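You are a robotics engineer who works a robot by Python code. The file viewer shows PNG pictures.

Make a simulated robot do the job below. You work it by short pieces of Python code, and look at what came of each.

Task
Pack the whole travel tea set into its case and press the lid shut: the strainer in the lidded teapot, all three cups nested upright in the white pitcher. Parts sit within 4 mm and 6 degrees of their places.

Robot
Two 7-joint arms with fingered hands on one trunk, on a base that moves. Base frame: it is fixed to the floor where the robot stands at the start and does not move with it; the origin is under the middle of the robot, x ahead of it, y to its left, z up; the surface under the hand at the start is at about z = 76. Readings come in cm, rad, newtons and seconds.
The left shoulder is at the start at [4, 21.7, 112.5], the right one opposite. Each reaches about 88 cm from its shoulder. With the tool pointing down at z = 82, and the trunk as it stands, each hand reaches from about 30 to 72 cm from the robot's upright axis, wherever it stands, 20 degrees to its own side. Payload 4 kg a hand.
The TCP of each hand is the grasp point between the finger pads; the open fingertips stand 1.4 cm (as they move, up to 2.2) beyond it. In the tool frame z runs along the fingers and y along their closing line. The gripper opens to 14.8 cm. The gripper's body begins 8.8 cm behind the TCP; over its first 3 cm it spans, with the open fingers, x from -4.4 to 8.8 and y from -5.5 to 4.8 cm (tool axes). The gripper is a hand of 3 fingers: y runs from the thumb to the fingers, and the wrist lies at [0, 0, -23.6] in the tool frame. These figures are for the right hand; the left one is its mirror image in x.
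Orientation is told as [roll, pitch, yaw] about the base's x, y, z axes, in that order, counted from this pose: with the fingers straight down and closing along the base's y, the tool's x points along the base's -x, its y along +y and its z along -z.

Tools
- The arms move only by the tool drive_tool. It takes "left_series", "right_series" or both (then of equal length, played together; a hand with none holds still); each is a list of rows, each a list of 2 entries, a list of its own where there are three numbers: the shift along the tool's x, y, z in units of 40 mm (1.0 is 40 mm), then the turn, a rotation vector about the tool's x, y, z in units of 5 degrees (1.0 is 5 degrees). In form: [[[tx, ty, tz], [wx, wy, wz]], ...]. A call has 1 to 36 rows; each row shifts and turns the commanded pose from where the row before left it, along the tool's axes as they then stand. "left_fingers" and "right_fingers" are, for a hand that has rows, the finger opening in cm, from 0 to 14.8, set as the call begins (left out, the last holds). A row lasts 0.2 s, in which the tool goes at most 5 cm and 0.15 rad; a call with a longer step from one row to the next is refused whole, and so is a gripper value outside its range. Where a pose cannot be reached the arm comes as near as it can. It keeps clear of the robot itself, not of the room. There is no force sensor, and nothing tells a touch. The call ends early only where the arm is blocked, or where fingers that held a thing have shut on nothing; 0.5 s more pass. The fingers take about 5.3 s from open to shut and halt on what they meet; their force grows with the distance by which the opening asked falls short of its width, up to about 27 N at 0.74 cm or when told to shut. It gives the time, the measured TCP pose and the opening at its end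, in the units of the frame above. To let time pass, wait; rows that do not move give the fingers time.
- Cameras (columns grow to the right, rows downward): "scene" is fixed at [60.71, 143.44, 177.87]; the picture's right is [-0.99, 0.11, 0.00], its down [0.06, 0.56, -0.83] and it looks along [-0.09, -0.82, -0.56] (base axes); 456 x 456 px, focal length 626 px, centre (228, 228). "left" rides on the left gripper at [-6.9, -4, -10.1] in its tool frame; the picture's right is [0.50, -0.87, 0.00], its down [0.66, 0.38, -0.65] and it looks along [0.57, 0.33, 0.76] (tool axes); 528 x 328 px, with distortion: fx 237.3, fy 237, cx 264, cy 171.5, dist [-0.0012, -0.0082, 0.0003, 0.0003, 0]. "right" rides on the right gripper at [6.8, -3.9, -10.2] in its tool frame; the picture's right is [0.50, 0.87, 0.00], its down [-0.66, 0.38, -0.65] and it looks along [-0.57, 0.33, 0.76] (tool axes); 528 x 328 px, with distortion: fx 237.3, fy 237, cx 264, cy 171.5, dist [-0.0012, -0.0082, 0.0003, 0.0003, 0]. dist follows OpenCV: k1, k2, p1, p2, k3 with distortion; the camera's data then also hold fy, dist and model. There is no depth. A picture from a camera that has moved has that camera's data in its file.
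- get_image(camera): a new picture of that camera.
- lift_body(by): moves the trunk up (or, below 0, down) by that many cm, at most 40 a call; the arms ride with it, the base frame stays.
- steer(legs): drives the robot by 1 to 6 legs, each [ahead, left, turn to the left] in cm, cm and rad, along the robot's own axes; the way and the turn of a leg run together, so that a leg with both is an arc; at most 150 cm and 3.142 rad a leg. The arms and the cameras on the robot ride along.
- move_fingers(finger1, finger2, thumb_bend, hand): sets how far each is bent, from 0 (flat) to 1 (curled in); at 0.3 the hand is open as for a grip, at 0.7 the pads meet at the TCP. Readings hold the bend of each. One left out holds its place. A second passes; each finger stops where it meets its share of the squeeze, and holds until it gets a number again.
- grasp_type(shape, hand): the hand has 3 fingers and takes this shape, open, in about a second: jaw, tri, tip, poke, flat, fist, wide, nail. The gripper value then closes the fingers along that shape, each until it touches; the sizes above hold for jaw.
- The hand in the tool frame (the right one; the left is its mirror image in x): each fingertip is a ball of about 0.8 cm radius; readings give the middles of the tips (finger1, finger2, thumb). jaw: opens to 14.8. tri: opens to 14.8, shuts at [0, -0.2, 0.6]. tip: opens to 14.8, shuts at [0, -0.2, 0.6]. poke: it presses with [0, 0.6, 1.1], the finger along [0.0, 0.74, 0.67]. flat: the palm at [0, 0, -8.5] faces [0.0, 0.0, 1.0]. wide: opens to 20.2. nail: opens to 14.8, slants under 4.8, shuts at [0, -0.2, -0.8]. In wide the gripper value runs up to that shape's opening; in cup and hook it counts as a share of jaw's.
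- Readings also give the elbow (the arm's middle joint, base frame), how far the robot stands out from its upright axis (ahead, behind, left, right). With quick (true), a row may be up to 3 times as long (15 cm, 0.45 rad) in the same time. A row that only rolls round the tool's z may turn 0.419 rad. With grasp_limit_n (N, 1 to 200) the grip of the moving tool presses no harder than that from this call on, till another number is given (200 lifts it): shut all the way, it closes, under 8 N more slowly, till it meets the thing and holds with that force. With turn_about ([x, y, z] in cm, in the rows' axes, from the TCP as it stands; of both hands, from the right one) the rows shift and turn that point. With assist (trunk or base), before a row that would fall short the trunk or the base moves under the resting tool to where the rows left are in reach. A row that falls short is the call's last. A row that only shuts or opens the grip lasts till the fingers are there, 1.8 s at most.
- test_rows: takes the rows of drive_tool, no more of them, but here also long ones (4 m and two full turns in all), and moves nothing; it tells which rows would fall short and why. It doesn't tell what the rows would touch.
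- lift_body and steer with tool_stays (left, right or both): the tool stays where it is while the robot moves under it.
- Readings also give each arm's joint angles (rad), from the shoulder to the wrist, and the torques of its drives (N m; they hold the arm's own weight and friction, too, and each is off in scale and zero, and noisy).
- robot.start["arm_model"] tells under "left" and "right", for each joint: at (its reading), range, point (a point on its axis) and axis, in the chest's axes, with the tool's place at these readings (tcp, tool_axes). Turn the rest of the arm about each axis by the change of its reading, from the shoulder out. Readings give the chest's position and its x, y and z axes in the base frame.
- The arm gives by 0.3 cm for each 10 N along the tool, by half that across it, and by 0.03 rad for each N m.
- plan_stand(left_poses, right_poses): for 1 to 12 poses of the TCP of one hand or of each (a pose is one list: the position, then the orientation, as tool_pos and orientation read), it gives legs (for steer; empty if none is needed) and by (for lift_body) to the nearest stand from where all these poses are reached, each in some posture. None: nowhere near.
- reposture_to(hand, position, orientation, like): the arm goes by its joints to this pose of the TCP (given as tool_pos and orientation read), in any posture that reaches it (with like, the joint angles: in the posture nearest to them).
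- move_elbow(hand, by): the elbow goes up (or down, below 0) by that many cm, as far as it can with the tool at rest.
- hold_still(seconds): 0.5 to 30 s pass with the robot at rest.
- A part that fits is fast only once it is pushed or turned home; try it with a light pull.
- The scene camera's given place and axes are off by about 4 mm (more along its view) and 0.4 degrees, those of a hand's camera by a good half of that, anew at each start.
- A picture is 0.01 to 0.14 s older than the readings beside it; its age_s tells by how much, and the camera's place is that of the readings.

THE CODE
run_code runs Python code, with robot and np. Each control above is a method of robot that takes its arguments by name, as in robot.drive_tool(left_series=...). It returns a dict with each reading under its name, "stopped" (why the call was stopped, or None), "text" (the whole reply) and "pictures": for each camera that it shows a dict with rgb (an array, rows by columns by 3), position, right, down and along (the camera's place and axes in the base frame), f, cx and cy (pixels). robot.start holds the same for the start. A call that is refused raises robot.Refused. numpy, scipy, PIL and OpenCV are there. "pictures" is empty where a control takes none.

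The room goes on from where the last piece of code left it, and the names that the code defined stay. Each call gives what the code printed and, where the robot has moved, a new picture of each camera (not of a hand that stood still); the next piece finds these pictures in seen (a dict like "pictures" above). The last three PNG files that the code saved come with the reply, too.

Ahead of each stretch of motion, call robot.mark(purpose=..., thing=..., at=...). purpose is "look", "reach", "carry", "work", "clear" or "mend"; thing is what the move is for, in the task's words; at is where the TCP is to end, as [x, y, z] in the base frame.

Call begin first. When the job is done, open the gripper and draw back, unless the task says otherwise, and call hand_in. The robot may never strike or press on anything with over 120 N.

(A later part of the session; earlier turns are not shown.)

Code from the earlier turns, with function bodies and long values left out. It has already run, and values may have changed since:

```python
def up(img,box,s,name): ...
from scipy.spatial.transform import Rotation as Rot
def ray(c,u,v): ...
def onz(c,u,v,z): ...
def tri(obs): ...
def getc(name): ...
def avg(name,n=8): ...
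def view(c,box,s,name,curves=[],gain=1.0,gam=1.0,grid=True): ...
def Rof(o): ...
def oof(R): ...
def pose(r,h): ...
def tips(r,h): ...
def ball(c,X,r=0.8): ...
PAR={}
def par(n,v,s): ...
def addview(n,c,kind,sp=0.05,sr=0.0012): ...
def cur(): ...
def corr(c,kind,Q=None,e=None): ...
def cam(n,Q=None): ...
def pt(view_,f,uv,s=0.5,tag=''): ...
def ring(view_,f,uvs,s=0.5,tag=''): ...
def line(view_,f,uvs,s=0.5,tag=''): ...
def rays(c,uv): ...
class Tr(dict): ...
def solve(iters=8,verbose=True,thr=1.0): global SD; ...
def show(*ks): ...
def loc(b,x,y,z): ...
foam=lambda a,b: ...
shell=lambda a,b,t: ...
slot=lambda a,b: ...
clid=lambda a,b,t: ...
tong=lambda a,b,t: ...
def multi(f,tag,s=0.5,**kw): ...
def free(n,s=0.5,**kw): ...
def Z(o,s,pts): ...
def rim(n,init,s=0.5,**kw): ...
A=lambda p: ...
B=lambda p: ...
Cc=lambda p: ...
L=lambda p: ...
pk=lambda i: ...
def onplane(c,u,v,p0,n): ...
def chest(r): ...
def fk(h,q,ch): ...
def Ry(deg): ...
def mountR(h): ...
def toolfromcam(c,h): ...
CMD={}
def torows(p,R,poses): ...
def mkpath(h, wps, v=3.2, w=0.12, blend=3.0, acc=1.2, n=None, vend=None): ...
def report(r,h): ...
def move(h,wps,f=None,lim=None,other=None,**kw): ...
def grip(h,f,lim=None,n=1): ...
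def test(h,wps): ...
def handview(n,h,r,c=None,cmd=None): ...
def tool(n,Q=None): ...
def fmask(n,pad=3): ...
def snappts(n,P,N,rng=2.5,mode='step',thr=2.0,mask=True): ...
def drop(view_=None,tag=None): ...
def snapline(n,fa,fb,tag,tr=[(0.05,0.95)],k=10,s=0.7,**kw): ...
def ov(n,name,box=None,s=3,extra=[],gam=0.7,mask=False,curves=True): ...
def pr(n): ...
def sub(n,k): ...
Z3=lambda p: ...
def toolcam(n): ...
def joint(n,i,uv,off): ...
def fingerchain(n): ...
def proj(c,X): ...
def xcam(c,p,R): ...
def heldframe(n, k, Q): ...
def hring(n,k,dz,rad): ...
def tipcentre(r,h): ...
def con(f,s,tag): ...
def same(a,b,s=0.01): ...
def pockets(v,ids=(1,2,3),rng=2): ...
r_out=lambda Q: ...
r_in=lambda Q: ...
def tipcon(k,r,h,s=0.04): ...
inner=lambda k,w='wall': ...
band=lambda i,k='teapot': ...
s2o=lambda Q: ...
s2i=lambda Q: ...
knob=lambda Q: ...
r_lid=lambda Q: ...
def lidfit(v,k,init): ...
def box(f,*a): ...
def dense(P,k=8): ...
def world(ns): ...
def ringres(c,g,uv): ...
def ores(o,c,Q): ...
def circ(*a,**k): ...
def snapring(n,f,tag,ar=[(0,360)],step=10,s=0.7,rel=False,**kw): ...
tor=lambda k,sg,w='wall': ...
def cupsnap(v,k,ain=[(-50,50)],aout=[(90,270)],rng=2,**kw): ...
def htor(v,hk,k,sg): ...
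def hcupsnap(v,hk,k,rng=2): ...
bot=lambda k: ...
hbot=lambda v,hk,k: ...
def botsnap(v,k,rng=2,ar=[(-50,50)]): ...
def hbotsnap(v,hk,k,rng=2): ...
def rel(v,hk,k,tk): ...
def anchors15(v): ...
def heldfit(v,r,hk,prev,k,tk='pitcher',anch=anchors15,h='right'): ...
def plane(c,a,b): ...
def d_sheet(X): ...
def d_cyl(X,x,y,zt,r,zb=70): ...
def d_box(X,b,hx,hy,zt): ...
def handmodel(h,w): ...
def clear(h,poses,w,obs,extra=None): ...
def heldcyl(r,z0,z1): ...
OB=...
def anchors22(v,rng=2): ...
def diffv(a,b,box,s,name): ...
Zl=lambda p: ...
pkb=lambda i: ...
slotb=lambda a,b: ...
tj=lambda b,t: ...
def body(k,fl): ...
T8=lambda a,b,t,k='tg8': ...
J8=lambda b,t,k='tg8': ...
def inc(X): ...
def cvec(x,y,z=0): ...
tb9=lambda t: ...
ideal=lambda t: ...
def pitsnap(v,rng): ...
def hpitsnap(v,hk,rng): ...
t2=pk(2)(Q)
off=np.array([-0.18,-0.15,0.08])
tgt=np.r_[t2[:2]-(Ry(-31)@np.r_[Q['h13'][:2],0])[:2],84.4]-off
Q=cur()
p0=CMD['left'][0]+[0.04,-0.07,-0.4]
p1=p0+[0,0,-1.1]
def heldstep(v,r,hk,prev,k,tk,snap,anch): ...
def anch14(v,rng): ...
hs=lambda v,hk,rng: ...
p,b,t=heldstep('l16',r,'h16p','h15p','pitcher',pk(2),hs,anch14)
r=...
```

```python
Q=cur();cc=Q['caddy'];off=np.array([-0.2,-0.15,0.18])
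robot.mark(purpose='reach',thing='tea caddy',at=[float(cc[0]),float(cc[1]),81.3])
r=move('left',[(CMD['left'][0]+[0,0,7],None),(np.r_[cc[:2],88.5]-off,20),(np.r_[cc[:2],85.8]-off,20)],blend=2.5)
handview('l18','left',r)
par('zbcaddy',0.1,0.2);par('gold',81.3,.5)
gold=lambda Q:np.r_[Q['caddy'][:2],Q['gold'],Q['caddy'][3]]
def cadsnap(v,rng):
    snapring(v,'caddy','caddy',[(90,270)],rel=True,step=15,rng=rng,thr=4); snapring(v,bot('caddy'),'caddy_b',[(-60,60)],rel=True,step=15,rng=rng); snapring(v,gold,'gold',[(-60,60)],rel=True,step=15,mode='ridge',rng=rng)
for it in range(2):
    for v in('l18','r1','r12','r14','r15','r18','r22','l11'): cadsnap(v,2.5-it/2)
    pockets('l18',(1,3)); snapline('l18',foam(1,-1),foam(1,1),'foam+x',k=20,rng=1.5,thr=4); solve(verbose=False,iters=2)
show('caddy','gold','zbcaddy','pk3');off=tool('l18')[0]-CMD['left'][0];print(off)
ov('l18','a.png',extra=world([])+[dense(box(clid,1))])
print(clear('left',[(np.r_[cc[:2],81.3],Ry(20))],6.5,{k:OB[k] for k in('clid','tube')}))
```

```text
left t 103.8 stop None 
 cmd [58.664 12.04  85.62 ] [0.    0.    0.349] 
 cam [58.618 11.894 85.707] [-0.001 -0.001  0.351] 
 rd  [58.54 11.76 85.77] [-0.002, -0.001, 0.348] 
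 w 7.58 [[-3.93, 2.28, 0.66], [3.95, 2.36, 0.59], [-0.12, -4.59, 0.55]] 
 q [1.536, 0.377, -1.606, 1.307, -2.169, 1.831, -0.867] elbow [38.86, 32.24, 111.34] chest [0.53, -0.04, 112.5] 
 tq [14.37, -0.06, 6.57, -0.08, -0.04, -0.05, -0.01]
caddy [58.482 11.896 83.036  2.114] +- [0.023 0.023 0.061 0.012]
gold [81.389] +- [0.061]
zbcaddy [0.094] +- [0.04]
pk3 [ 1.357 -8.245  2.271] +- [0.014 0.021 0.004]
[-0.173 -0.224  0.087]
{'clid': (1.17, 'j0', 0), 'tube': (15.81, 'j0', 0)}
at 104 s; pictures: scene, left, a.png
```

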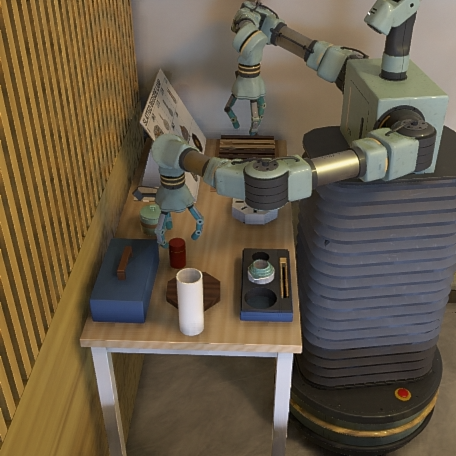

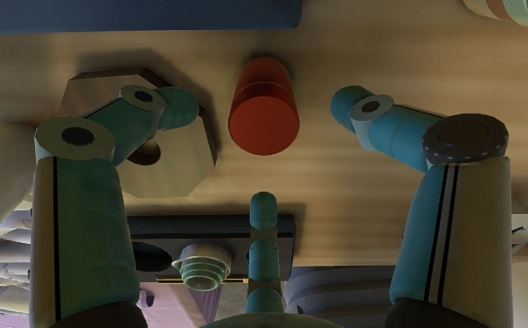

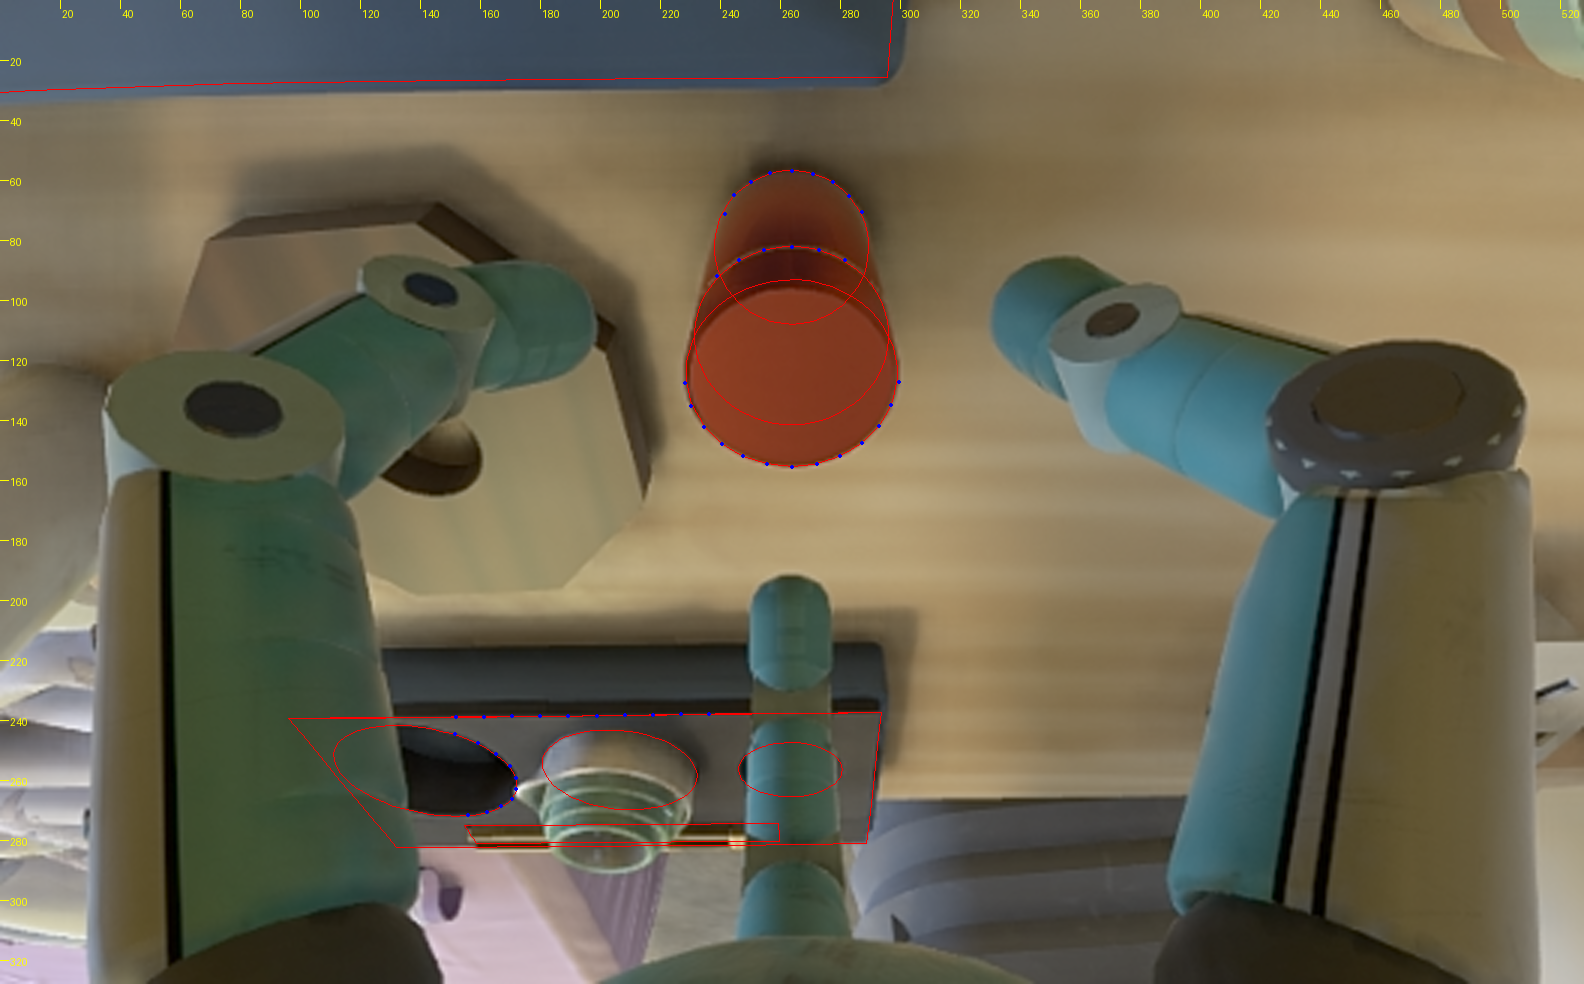

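```python
cc=cur()['caddy']
r=move('left',[(np.r_[cc[:2],81.35]-off,20)],f=5.6,v=1.4,acc=0.6)
r=grip('left',0,lim=10)
handview('l19','left',r)
par('h19',[0,0,-1.7,0,0],np.array([.3,.3,.3,.03,.03])); tipcon('h19',r,'left',0.07)
con(lambda Q:heldframe('l19','h19',Q)[0][2]-Q['caddy'][2],0.03,'stand')
def hcadsnap(v,hk,rng,foot=True):
    rr=lambda Q:Q['caddy'][3]
    snapring(v,hring(v,hk,0,rr),'ht',[(100,260)],rel=True,step=15,rng=rng,thr=4,mask=False)
    snapring(v,hring(v,hk,lambda Q:Q['gold'][0]-Q['caddy'][2],rr),'hg',[(-45,45)],rel=True,step=15,mode='ridge',rng=rng,mask=False)
    if foot: snapring(v,hbot(v,hk,'caddy'),'hb',[(-60,60)],rel=True,step=15,rng=rng,mask=False)
for it in range(2):
    snapline('l19',foam(1,-1),foam(1,1),'foam+x',k=20,rng=1.5,thr=4); hcadsnap('l19','h19',4-2*it); solve(verbose=False,iters=2)
show('h19');print(heldframe('l19','h19',cur())[0])
Q=cur()
if 3.5<r['left_grip_width']<4.5 and np.abs(Q['h19'][3:]).max()<0.06:
    t3=pk(3)(Q); off=np.array([-0.19,-0.16,0.1]); tgt=np.r_[t3[:2]-(Ry(-9)@np.r_[Q['h19'][:2],0])[:2],85.4]-off
    robot.mark(purpose='carry',thing='tea caddy into its pocket',at=[float(t3[0]),float(t3[1]),81.95])
    r=move('left',[(np.r_[CMD['left'][0][:2],87],20),(np.r_[tgt[:2],87.3],-9),(tgt,-9)],v=2.8,blend=2.5,acc=0.8)
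    handview('l20','left',r); addview('s20',avg('scene',4),'scene')
    par('h20',PAR['h19'][0],np.array([1,1,1,.1,.1])); con(lambda Q:(Q['h20']-Q['h19'])/[.06,.06,.06,.015,.015],1,'hold')
    def anch20(v,rng):
        snapline(v,foam(1,-1),foam(1,1),'foam+x',k=20,rng=1.5,thr=4); snapline(v,foam(1,-1),foam(-1,-1),'foam-y',k=12,rng=1.5,thr=4)
    for it in range(2):
        snapring('l20',pk(3),'pk3',[(-70,70)],rel=True,rng=3-it,mode='up',thr=3)
        if it: anch20('l20',1.5)
        hcadsnap('l20','h20',3-it); solve(verbose=False,iters=2)
    show('h19','h20');p,b,t=rel('l20','h20','caddy',pk(3))
    ov('l20','a.png',gam=.55,extra=world([]));ov('l20','b.png',(200,40,330,215),7,gam=.55)
    Q=cur();view(cam('s20'),(235,215,305,295),12,'c.png',[circ(*pk(3)(Q)),(circ(*hbot('l20','h20','caddy')(Q)),'cyan')],gam=.6)
```

```text
left t 106.1 stop None 
 cmd [58.655 12.12  81.263] [0.    0.    0.349] 
 cam [58.475 12.011 81.566] [0.001 0.    0.351] 
 rd  [58.36 12.01 81.44] [-0.002, -0.001, 0.348] 
 w 5.45 [[-3.05, 1.79, 0.58], [3.05, 1.8, 0.65], [-0.04, -3.6, 0.55]] 
 q [1.463, 0.374, -1.613, 1.29, -2.192, 1.758, -0.841] elbow [38.78, 32.17, 108.32] chest [0.54, -0.04, 112.5] 
 tq [15.05, 0.68, 6.82, 0.59, 0.09, 0.04, 0.05]
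left t 107.4 stop None 
 cmd [58.655 12.12  81.263] [0.    0.    0.349] 
 cam [58.473 12.003 81.548] [0.001 0.001 0.35 ] 
 rd  [58.36 12.   81.43] [-0.002, -0.001, 0.348] 
 w 3.87 [[-2.4, 1.41, 0.57], [2.38, 1.4, 0.62], [-0.01, -2.58, 0.67]] 
 q [1.463, 0.374, -1.613, 1.29, -2.192, 1.758, -0.841] elbow [38.78, 32.17, 108.32] chest [0.54, -0.03, 112.5] 
 tq [15.05, 0.56, 6.62, 1.24, 0.09, -0.03, 0.04]
h19 [-0.069  0.154 -1.623  0.003  0.001] +- [0.033 0.031 0.067 0.005 0.005]
[58.408 12.175 83.057]
left t 110.6 stop None 
 cmd [37.304 15.797 85.3  ] [ 0.     0.    -0.157] 
 cam [37.047 15.666 85.603] [ 0.001  0.003 -0.155] 
 rd  [37.08 15.61 85.59] [0.001, 0.001, -0.154] 
 w 3.87 [[-2.4, 1.41, 0.57], [2.38, 1.4, 0.62], [-0.01, -2.58, 0.67]] 
 q [1.511, 0.714, -1.628, 2.276, -2.255, 1.85, -0.745] elbow [33.56, 43.38, 111.1] chest [0.38, -0.13, 112.67] 
 tq [10.88, 0.5, 6.8, 0.85, -0.03, -0.08, 0.01]
h19 [-0.073  0.155 -1.623  0.003  0.002] +- [0.032 0.03  0.066 0.005 0.005]
h20 [-0.085  0.155 -1.63   0.004  0.006] +- [0.034 0.031 0.069 0.005 0.005]
rim [37.197 15.753 87.233] foot [37.138 15.737 80.164] axis [0.008 0.002 1.   ] 
target [37.209 15.78  79.301  2.272] 
rim-target [-0.012 -0.027  7.933] foot-target [-0.071 -0.043  0.864] off [-0.218 -0.183  0.303]
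at 111 s; pictures: scene, left, a.png, b.png, c.png
```

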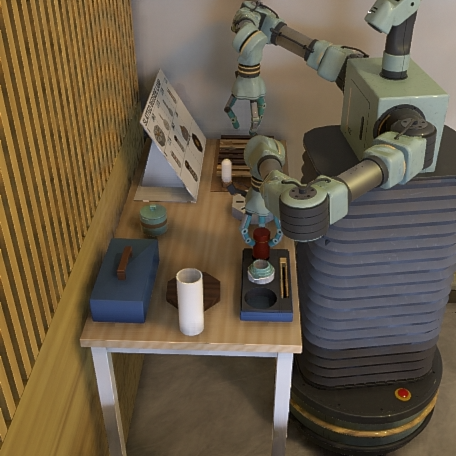

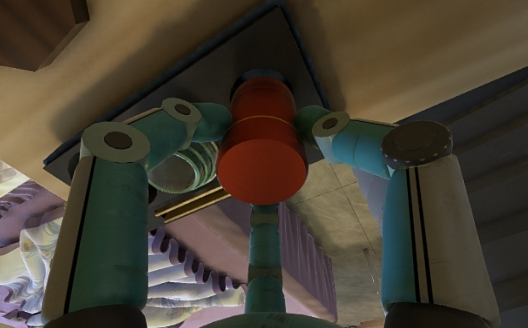

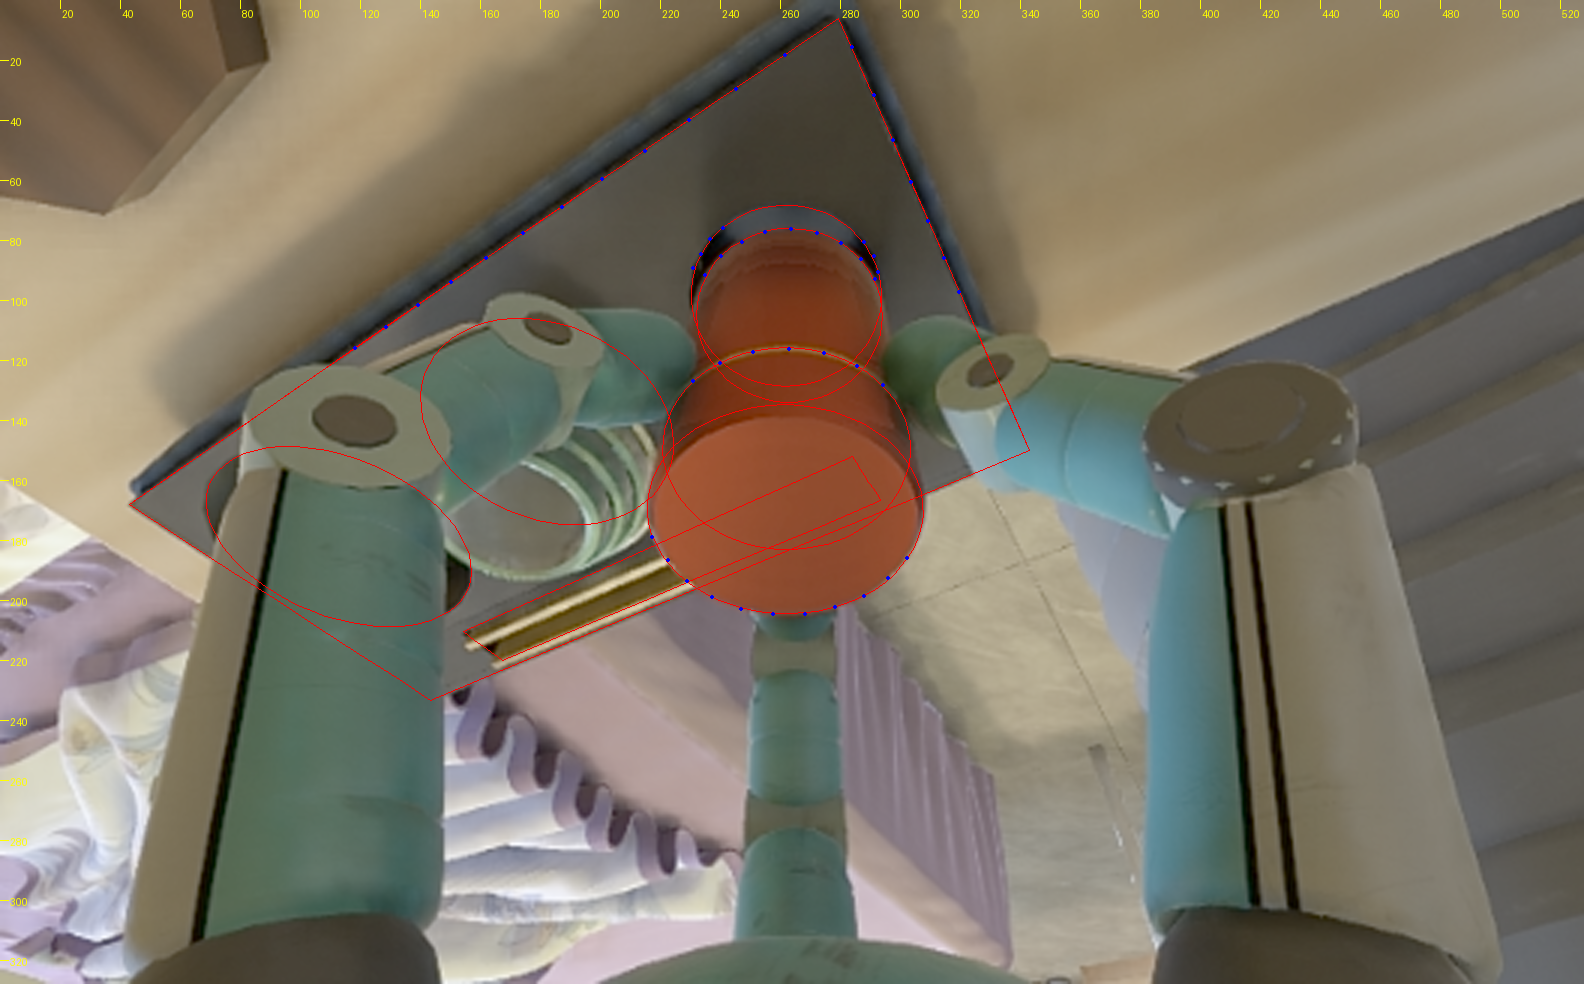

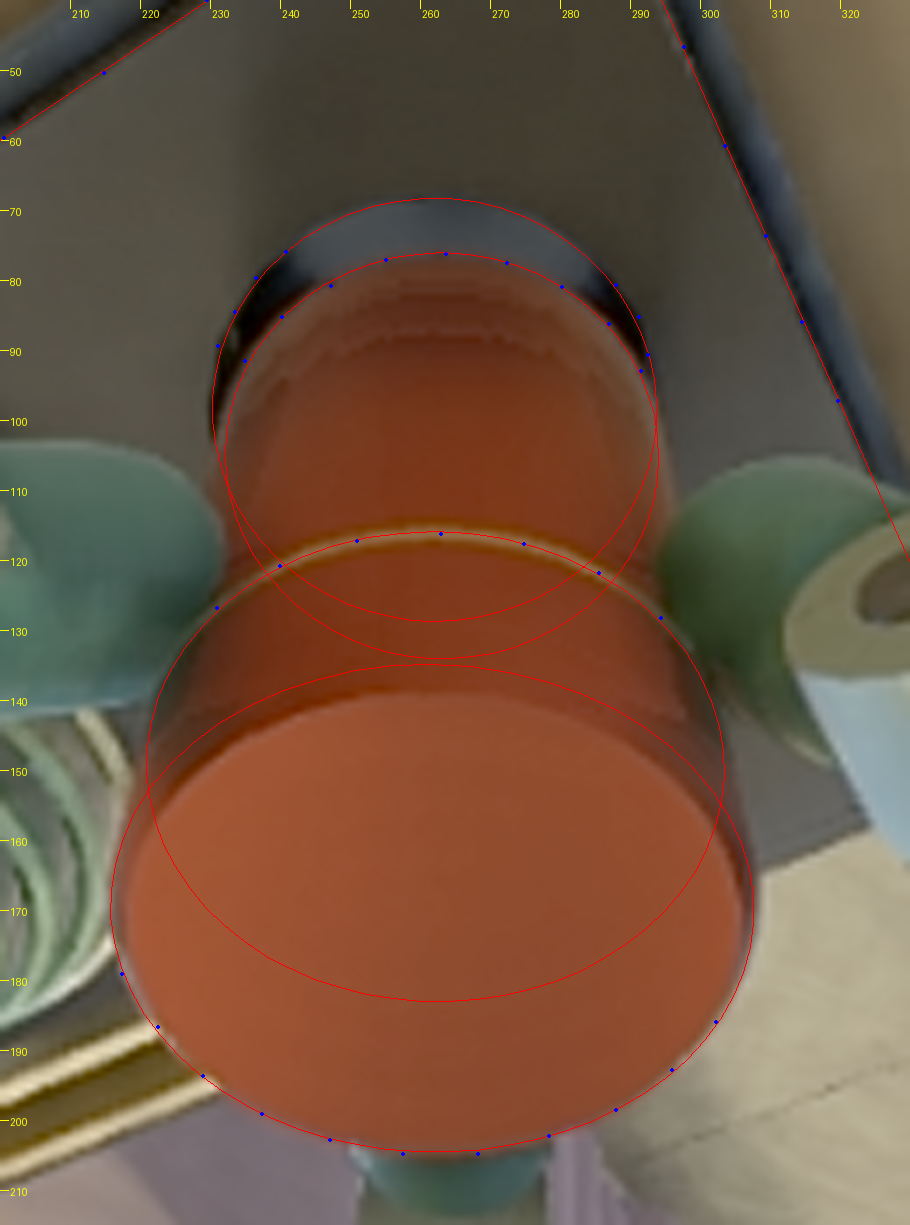

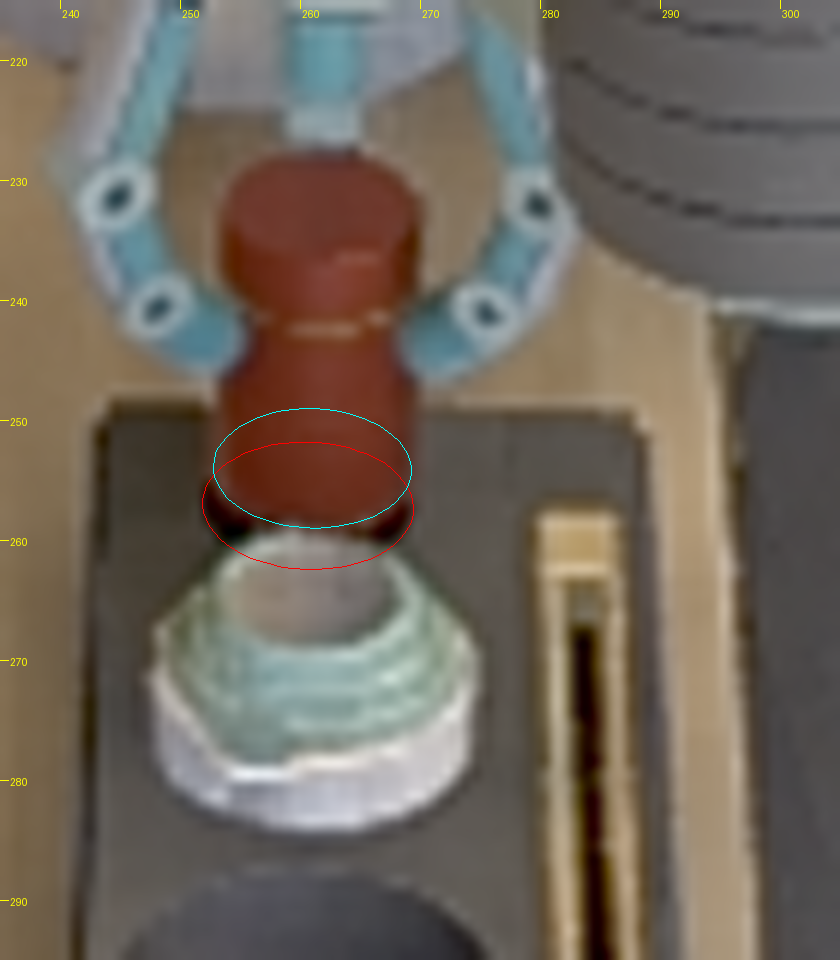

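```python
r=move('left',[(CMD['left'][0]+[0.03,0.02,-3.5],None)],v=0.7,acc=0.3)
p,b,t=heldstep('l21',r,'h21c','h20','caddy',pk(3),lambda v,hk,rng:hcadsnap(v,hk,rng,False),lambda v,rng:(snapline(v,foam(1,-1),foam(1,1),'foam+x',k=20,rng=2,thr=4),snapline(v,foam(1,-1),foam(-1,-1),'foam-y',k=12,rng=2,thr=4)))
diffv('l20','l21',(180,30,350,220),5,'a.png')
```

```text
left t 112.7 stop None 
 cmd [37.334 15.817 81.8  ] [ 0.     0.    -0.157] 
 cam [37.156 15.796 82.023] [ 0.002  0.001 -0.154] 
 rd  [37.05 15.71 82.15] [0.001, 0.001, -0.154] 
 w 3.87 [[-2.4, 1.41, 0.57], [2.38, 1.4, 0.62], [-0.01, -2.58, 0.67]] 
 q [1.443, 0.714, -1.674, 2.257, -2.327, 1.798, -0.731] elbow [33.41, 43.44, 108.91] chest [0.37, -0.15, 112.67] 
 tq [10.14, 0.09, 5.87, 1.0, 0.02, 0.15, 0.03]
h20 [-0.088  0.152 -1.633  0.004  0.007] +- [0.033 0.031 0.068 0.005 0.005]
h21c [-0.085  0.143 -1.673  0.004  0.011] +- [0.037 0.035 0.075 0.017 0.017]
rim [37.211 15.86  83.759] foot [37.122 15.851 76.69 ] axis [0.013 0.001 1.   ] 
target [37.209 15.78  79.3    2.272] 
rim-target [0.002 0.08  4.458] foot-target [-0.087  0.071 -2.61 ] off [-0.231 -0.083  0.286]
at 113 s; pictures: scene, left, a.png
```

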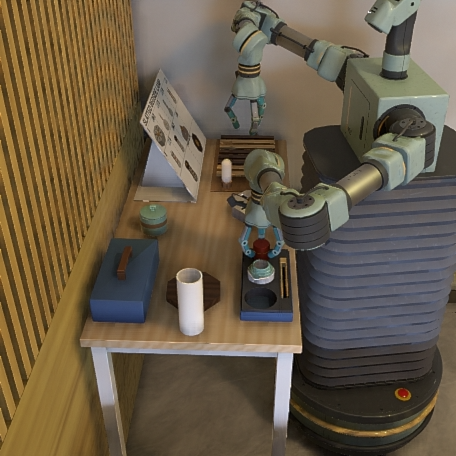

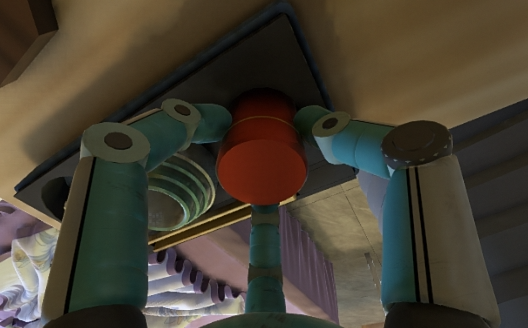

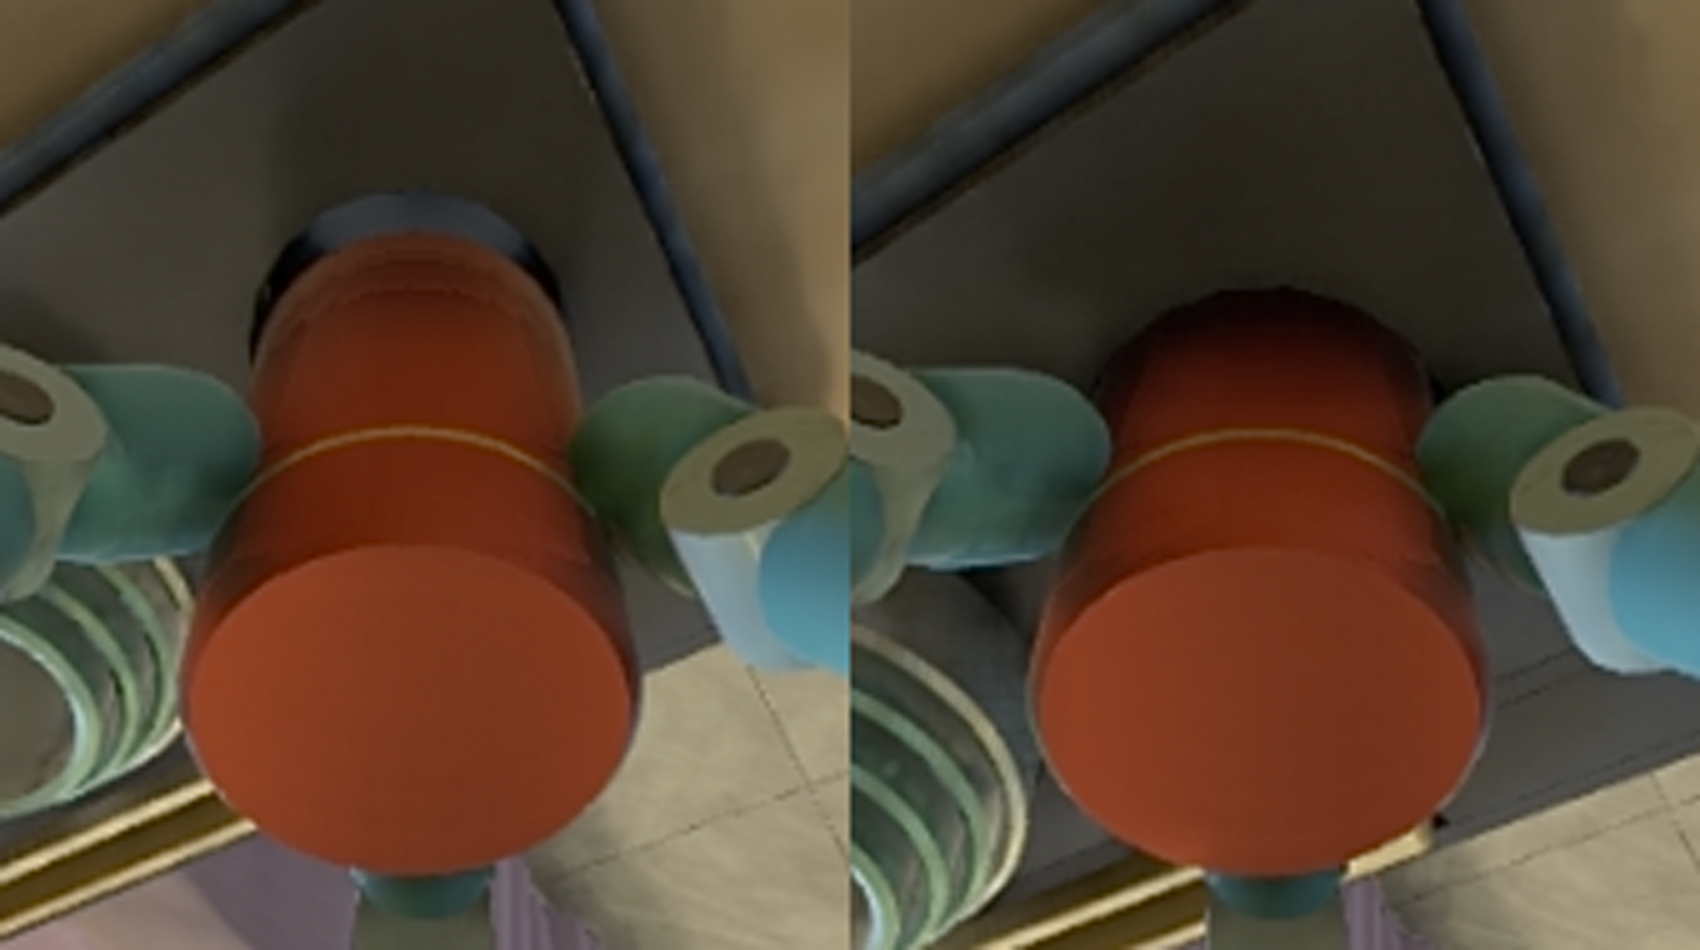

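```python
robot.mark(purpose='clear',thing='tea caddy',at=[37.2,15.8,82.0])
r=grip('left',5.6)
handview('l22','left',r)
print(tri([(cam('l0'),410,139.5),(cam('l8'),366,247),(cam('r25'),229,235),(cam('l1'),155,202)]))
def dir2(v,u,w):
    c=cam(v);d=ray(c,u,w);return c['position'],d
for v,u,w in[('s0',299,190),('s0',299,240),('l1',206,215),('r31',306,175),('r31',317,245),('r25',222,215),('r25',523,195)]:
    p,d=dir2(v,u,w);n=np.array([d[1],-d[0]]);n/=np.linalg.norm(n);k=n@p[:2];n*=np.sign(k);t=-(p[:2]@d[:2])/(d[:2]@d[:2])
    print(v,'support dir',np.degrees(np.arctan2(n[1],n[0])).round(1),'dist',abs(k).round(1),'z',(p+t*d)[2].round(0))
print(r['stands out'],r['robot x, y, heading'])
view(corr(avg('scene',4),'scene'),(230,0,456,456),3,'a.png',gam=.6)
diffv('l21','l22',(180,30,350,220),4,'b.png')
```

```text
left t 113.8 stop None 
 cmd [37.334 15.817 81.8  ] [ 0.     0.    -0.157] 
 cam [37.149 15.809 82.018] [ 0.002  0.002 -0.153] 
 rd  [37.05 15.72 82.14] [0.001, 0.002, -0.154] 
 w 5.47 [[-3.1, 1.78, 0.64], [3.07, 1.78, 0.63], [-0.02, -3.59, 0.62]] 
 q [1.443, 0.714, -1.674, 2.255, -2.327, 1.798, -0.731] elbow [33.41, 43.44, 108.91] chest [0.36, -0.14, 112.67] 
 tq [10.38, 0.86, 5.72, 0.77, 0.03, 0.07, -0.06]
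(array([18.874, 12.771, 79.854]), [array([-0.34,  1.  ]), array([-1.25, -0.78]), array([0.84, 0.17]), array([0.87, 0.27])])
s0 support dir -14.2 dist 23.6 z 86.0
s0 support dir -14.6 dist 22.6 z 68.0
l1 support dir -27.5 dist 21.7 z 65.0
r31 support dir 25.0 dist 23.3 z 70.0
r31 support dir 24.3 dist 23.8 z 88.0
r25 support dir 62.5 dist 21.1 z 69.0
r25 support dir -48.3 dist 22.1 z 78.0
[45.8, 27.6, 49.9, 51.3] [-0.25, -0.11, 0.002]
at 114 s; pictures: scene, left, a.png, b.png
```

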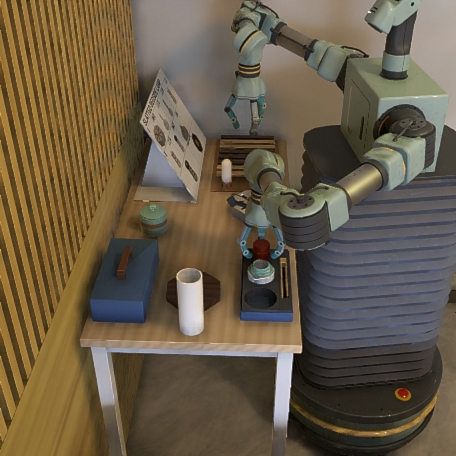

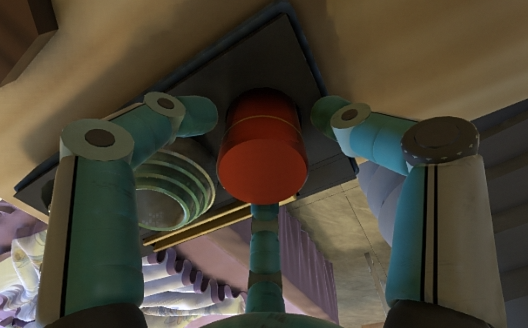

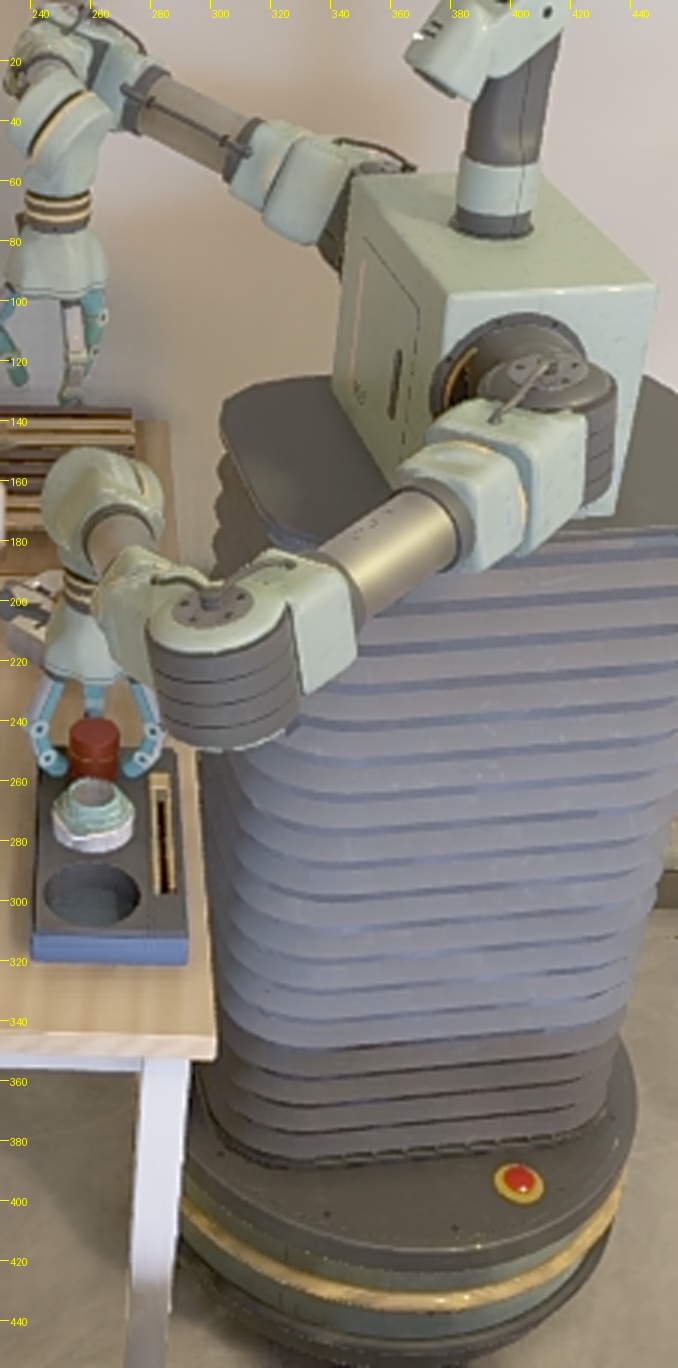

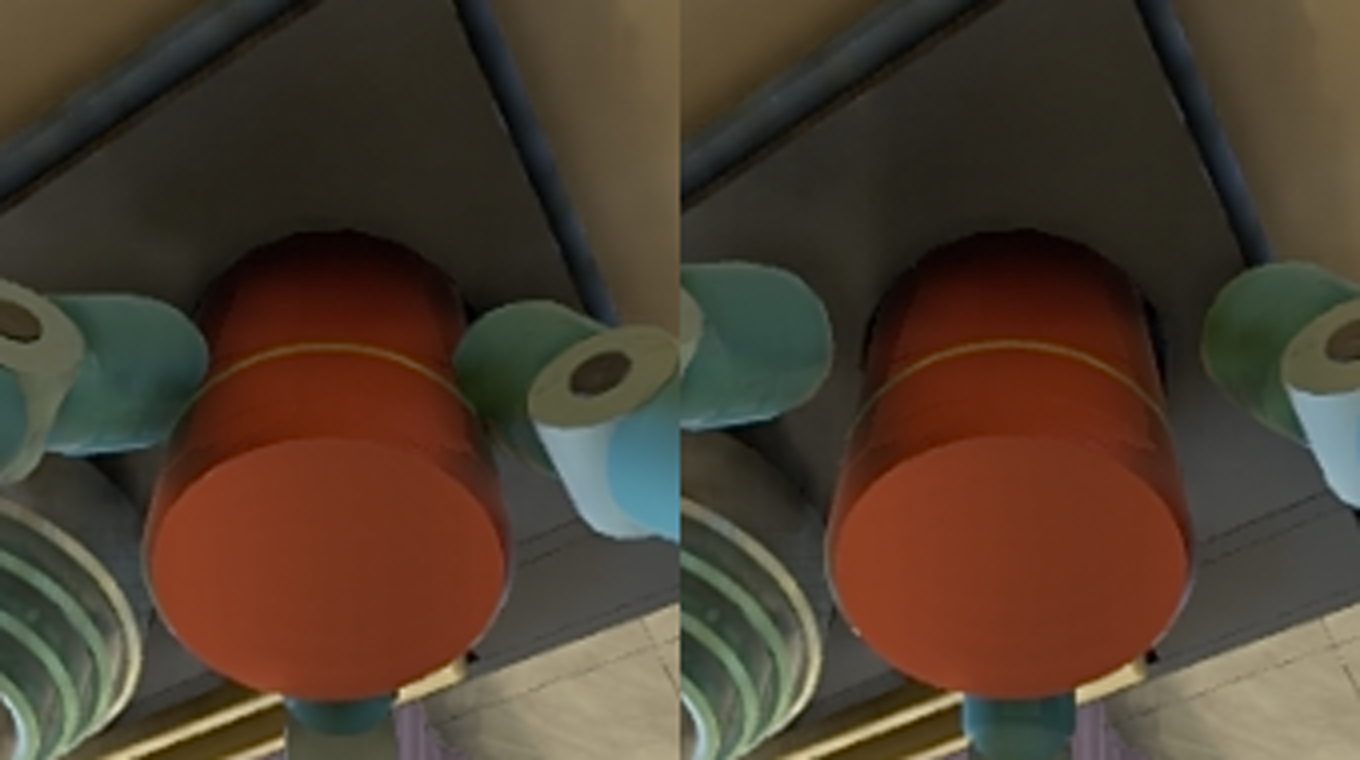

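```python
robot.mark(purpose='clear',thing='tea caddy',at=[41,14.5,89])
r=move('left',[(CMD['left'][0]+[0,0,6.5],None),([42,14.5,89],-9)],blend=2)
b0=np.array(r['robot x, y, heading']);r_before=r
robot.mark(purpose='reach',thing='teapot',at=[64.4,-5.2,80.6])
r=robot.steer(legs=[[0,0,-0.27]]);print(r['text'])
b1=np.array(r['robot x, y, heading'])
Rz=Rot.from_euler('z',b1[2]-b0[2]).as_matrix()
for h in CMD:
    CMD[h]=[Rz@(CMD[h][0]-np.r_[b0[:2],0])+np.r_[b1[:2],0],Rz@CMD[h][1]]; report(r,h)
```

```text
left t 115.8 stop None 
 cmd [42.  14.5 89. ] [ 0.     0.    -0.157] 
 cam [41.826 14.179 89.177] [ 0.     0.004 -0.154] 
 rd  [41.79 14.05 89.29] [0.001, 0.002, -0.154] 
 w 5.49 [[-3.1, 1.78, 0.64], [3.07, 1.78, 0.63], [-0.02, -3.59, 0.62]] 
 q [1.597, 0.651, -1.588, 2.094, -2.162, 1.895, -0.89] elbow [34.8, 41.56, 113.48] chest [0.38, -0.07, 112.5] 
 tq [11.47, -0.37, 6.65, 0.54, 0.0, -0.04, -0.02]
clock: 117.2
left_tool_pos: [44.05, 2.43, 89.33]
left_orientation: [-0.001, 0.004, -0.427]
left_grip_width: 5.52
left_shape: jaw
left_bend: [0.55, 0.55, 0.55]
left_fingertips: [[-3.1, 1.78, 0.64], [3.07, 1.78, 0.63], [-0.02, -3.59, 0.62]]
left_joint angles: [1.597, 0.651, -1.588, 2.096, -2.162, 1.895, -0.888]
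left_joint torques: [11.27, 0.5, 7.04, 0.32, 0.02, -0.07, 0.02]
left_elbow: [44.76, 30.62, 113.53]
right_tool_pos: [29.99, -26.36, 101.12]
right_orientation: [0.003, -0.003, 0.952]
right_grip_width: 5.04
right_shape: jaw
right_bend: [0.56, 0.56, 0.56]
right_fingertips: [[2.9, 1.71, 0.61], [-2.9, 1.76, 0.68], [-0.07, -3.27, 0.59]]
right_joint angles: [1.929, 0.768, -1.55, 2.25, -1.85, 1.97, 1.194]
right_joint torques: [13.85, -2.39, 5.89, -1.9, -0.03, 0.15, -0.09]
right_elbow: [17.39, -51.17, 122.37]
trunk travel left (down, up): [-29.6, 20.9]
robot x, y, heading: [-0.17, -0.48, -0.274]
stands out: [50.6, 27.6, 47.7, 51.2]
chest position: [0.44, -0.06, 112.5]
chest axes: [[0.9629, -0.27, -0.0044], [0.27, 0.9629, -0.0004], [0.0043, -0.0008, 1.0]]
left t 117.2 stop None 
 cmd [44.462  2.064 89.   ] [ 0.     0.    -0.433] 
 cam [44.209  2.579 89.261] [-0.     0.003 -0.428] 
 rd  [44.05  2.43 89.33] [-0.001, 0.004, -0.427] 
 w 5.52 [[-3.1, 1.78, 0.64], [3.07, 1.78, 0.63], [-0.02, -3.59, 0.62]] 
 q [1.597, 0.651, -1.588, 2.096, -2.162, 1.895, -0.888] elbow [44.76, 30.62, 113.53] chest [0.44, -0.06, 112.5] 
 tq [11.27, 0.5, 7.04, 0.32, 0.02, -0.07, 0.02]
right t 117.2 stop None 
 cmd [ 30.105 -26.609 101.   ] [0.    0.    0.946] 
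 cam [ 29.945 -26.153 101.33 ] [ 0.002 -0.003  0.951] 
 rd  [ 29.99 -26.36 101.12] [0.003, -0.003, 0.952] 
 w 5.04 [[2.9, 1.71, 0.61], [-2.9, 1.76, 0.68], [-0.07, -3.27, 0.59]] 
 q [1.929, 0.768, -1.55, 2.25, -1.85, 1.97, 1.194] elbow [17.39, -51.17, 122.37] chest [0.44, -0.06, 112.5] 
 tq [13.85, -2.39, 5.89, -1.9, -0.03, 0.15, -0.09]
at 117 s; pictures: scene, right, left
```

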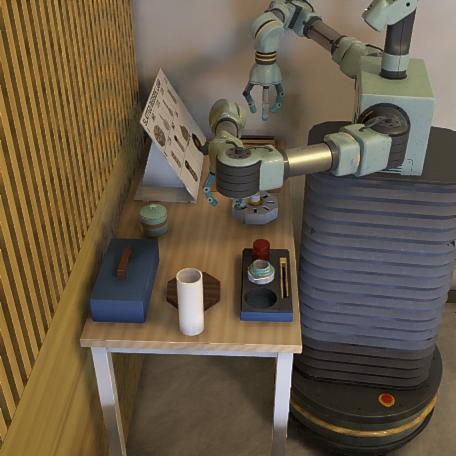

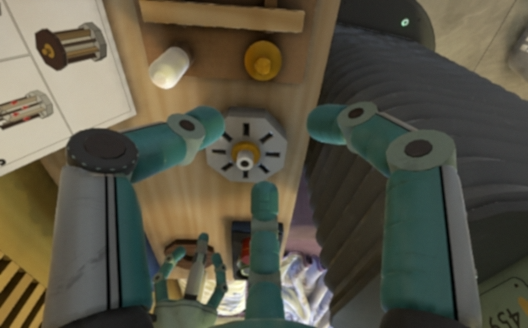

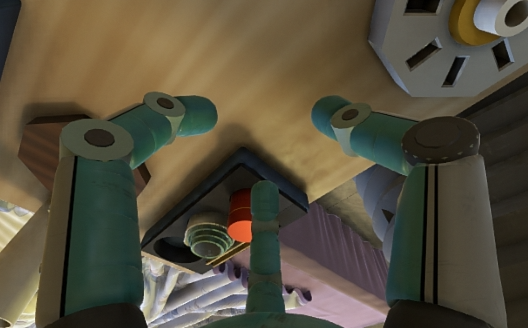

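```python
Rz=Rot.from_euler('z',-0.2733).as_matrix()
CMD['left']=[Rz@np.array([42,14.5,89.]),Rz@Ry(-9)]; CMD['right']=[Rz@np.array([36,-17,101.]),Rz@Ry(70)]
tp=cur()['teapot'];off=np.array([-0.2,-0.12,0.22])
test('left',[(np.r_[tp[:2],88],-30),(np.r_[tp[:2],80.3],-30),(np.r_[tp[:2],89],-30),([39.8,31.7,89],-60),([39.8,31.7,81],-60)])
r=move('left',[(np.r_[tp[:2],89]-off,-30),(np.r_[tp[:2],85.8]-off,-30)],f=9.4,blend=2)
handview('l23','left',r)
par('zbteapot',0.7,0.4); par('lid2',[64.3,-5.27,82.0],1)
lid2=lambda Q:np.r_[Q['lid2'],Q['lid'][3]]; knob2=lambda Q:np.r_[Q['lid2']+[0,0,Q['knob'][0]],Q['knob'][1]]
def potsnap(v,rng):
    for i in(0,1): snapring(v,band(i),'b%d'%i,[(-50,50)],rel=True,rng=rng)
    botsnap(v,'teapot',rng); snapring(v,lid2,'lid2',[(100,260)],rel=True,rng=rng,thr=3); snapring(v,knob2,'knob2',[(90,270)],step=20,rel=True,rng=rng,thr=2)
for it in range(2):
    potsnap('l23',3-it)
    for v in('r4','r5','r6','r19','r20'): botsnap(v,'teapot',3-it)
    snapring('r11',lid2,'lid2',[(-70,70),(120,160),(200,240)],rel=True,rng=2,thr=3)
    for i in(0,1): snapring('r11',band(i),'b%d'%i,[(-50,50)],rel=True,rng=2)
    solve(verbose=False,iters=2)
show('teapot','lid2','str2','zbteapot','v_l23','pk1');off=tool('l23')[0]-CMD['left'][0];print(off)
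ov('l23','a.png',extra=world([])+[dense(box(clid,1))],gam=.6)
```

```text
every row is in reach
left fingertips at the last pose, as now bent (base frame): [[42.5, 29.7, 80.7], [39.4, 35.1, 80.7], [36.3, 29.7, 80.7]]
left t 119.8 stop None 
 cmd [64.573 -5.051 85.58 ] [ 0.     0.    -0.524] 
 cam [64.453 -5.166 85.789] [-0.001  0.005 -0.521] 
 rd  [64.41 -5.17 85.86] [-0.001, 0.006, -0.521] 
 w 9.38 [[-4.77, 2.74, 0.59], [4.71, 2.66, 0.58], [0.01, -5.46, 0.5]] 
 q [1.581, 0.26, -1.714, 0.972, -2.026, 1.758, -1.655] elbow [46.13, 16.32, 112.64] chest [0.53, -0.12, 112.55] 
 tq [15.07, -0.2, 6.36, -0.03, 0.02, 0.04, 0.07]
teapot [64.369 -5.179 81.548  3.795] +- [0.022 0.021 0.085 0.014]
lid2 [64.263 -5.293 81.954] +- [0.027 0.028 0.071]
str2 [64.311 -5.289 81.727] +- [0.028 0.023 0.062]
zbteapot [0.346] +- [0.06]
v_l23 [-0.003  0.03   0.05   0.     0.    -0.   ] +- [0.037 0.036 0.056 0.001 0.001 0.001]
pk1 [1.36  7.824 3.847] +- [0.015 0.022 0.007]
[-0.145 -0.084  0.296]
at 120 s; pictures: scene, left, a.png
```

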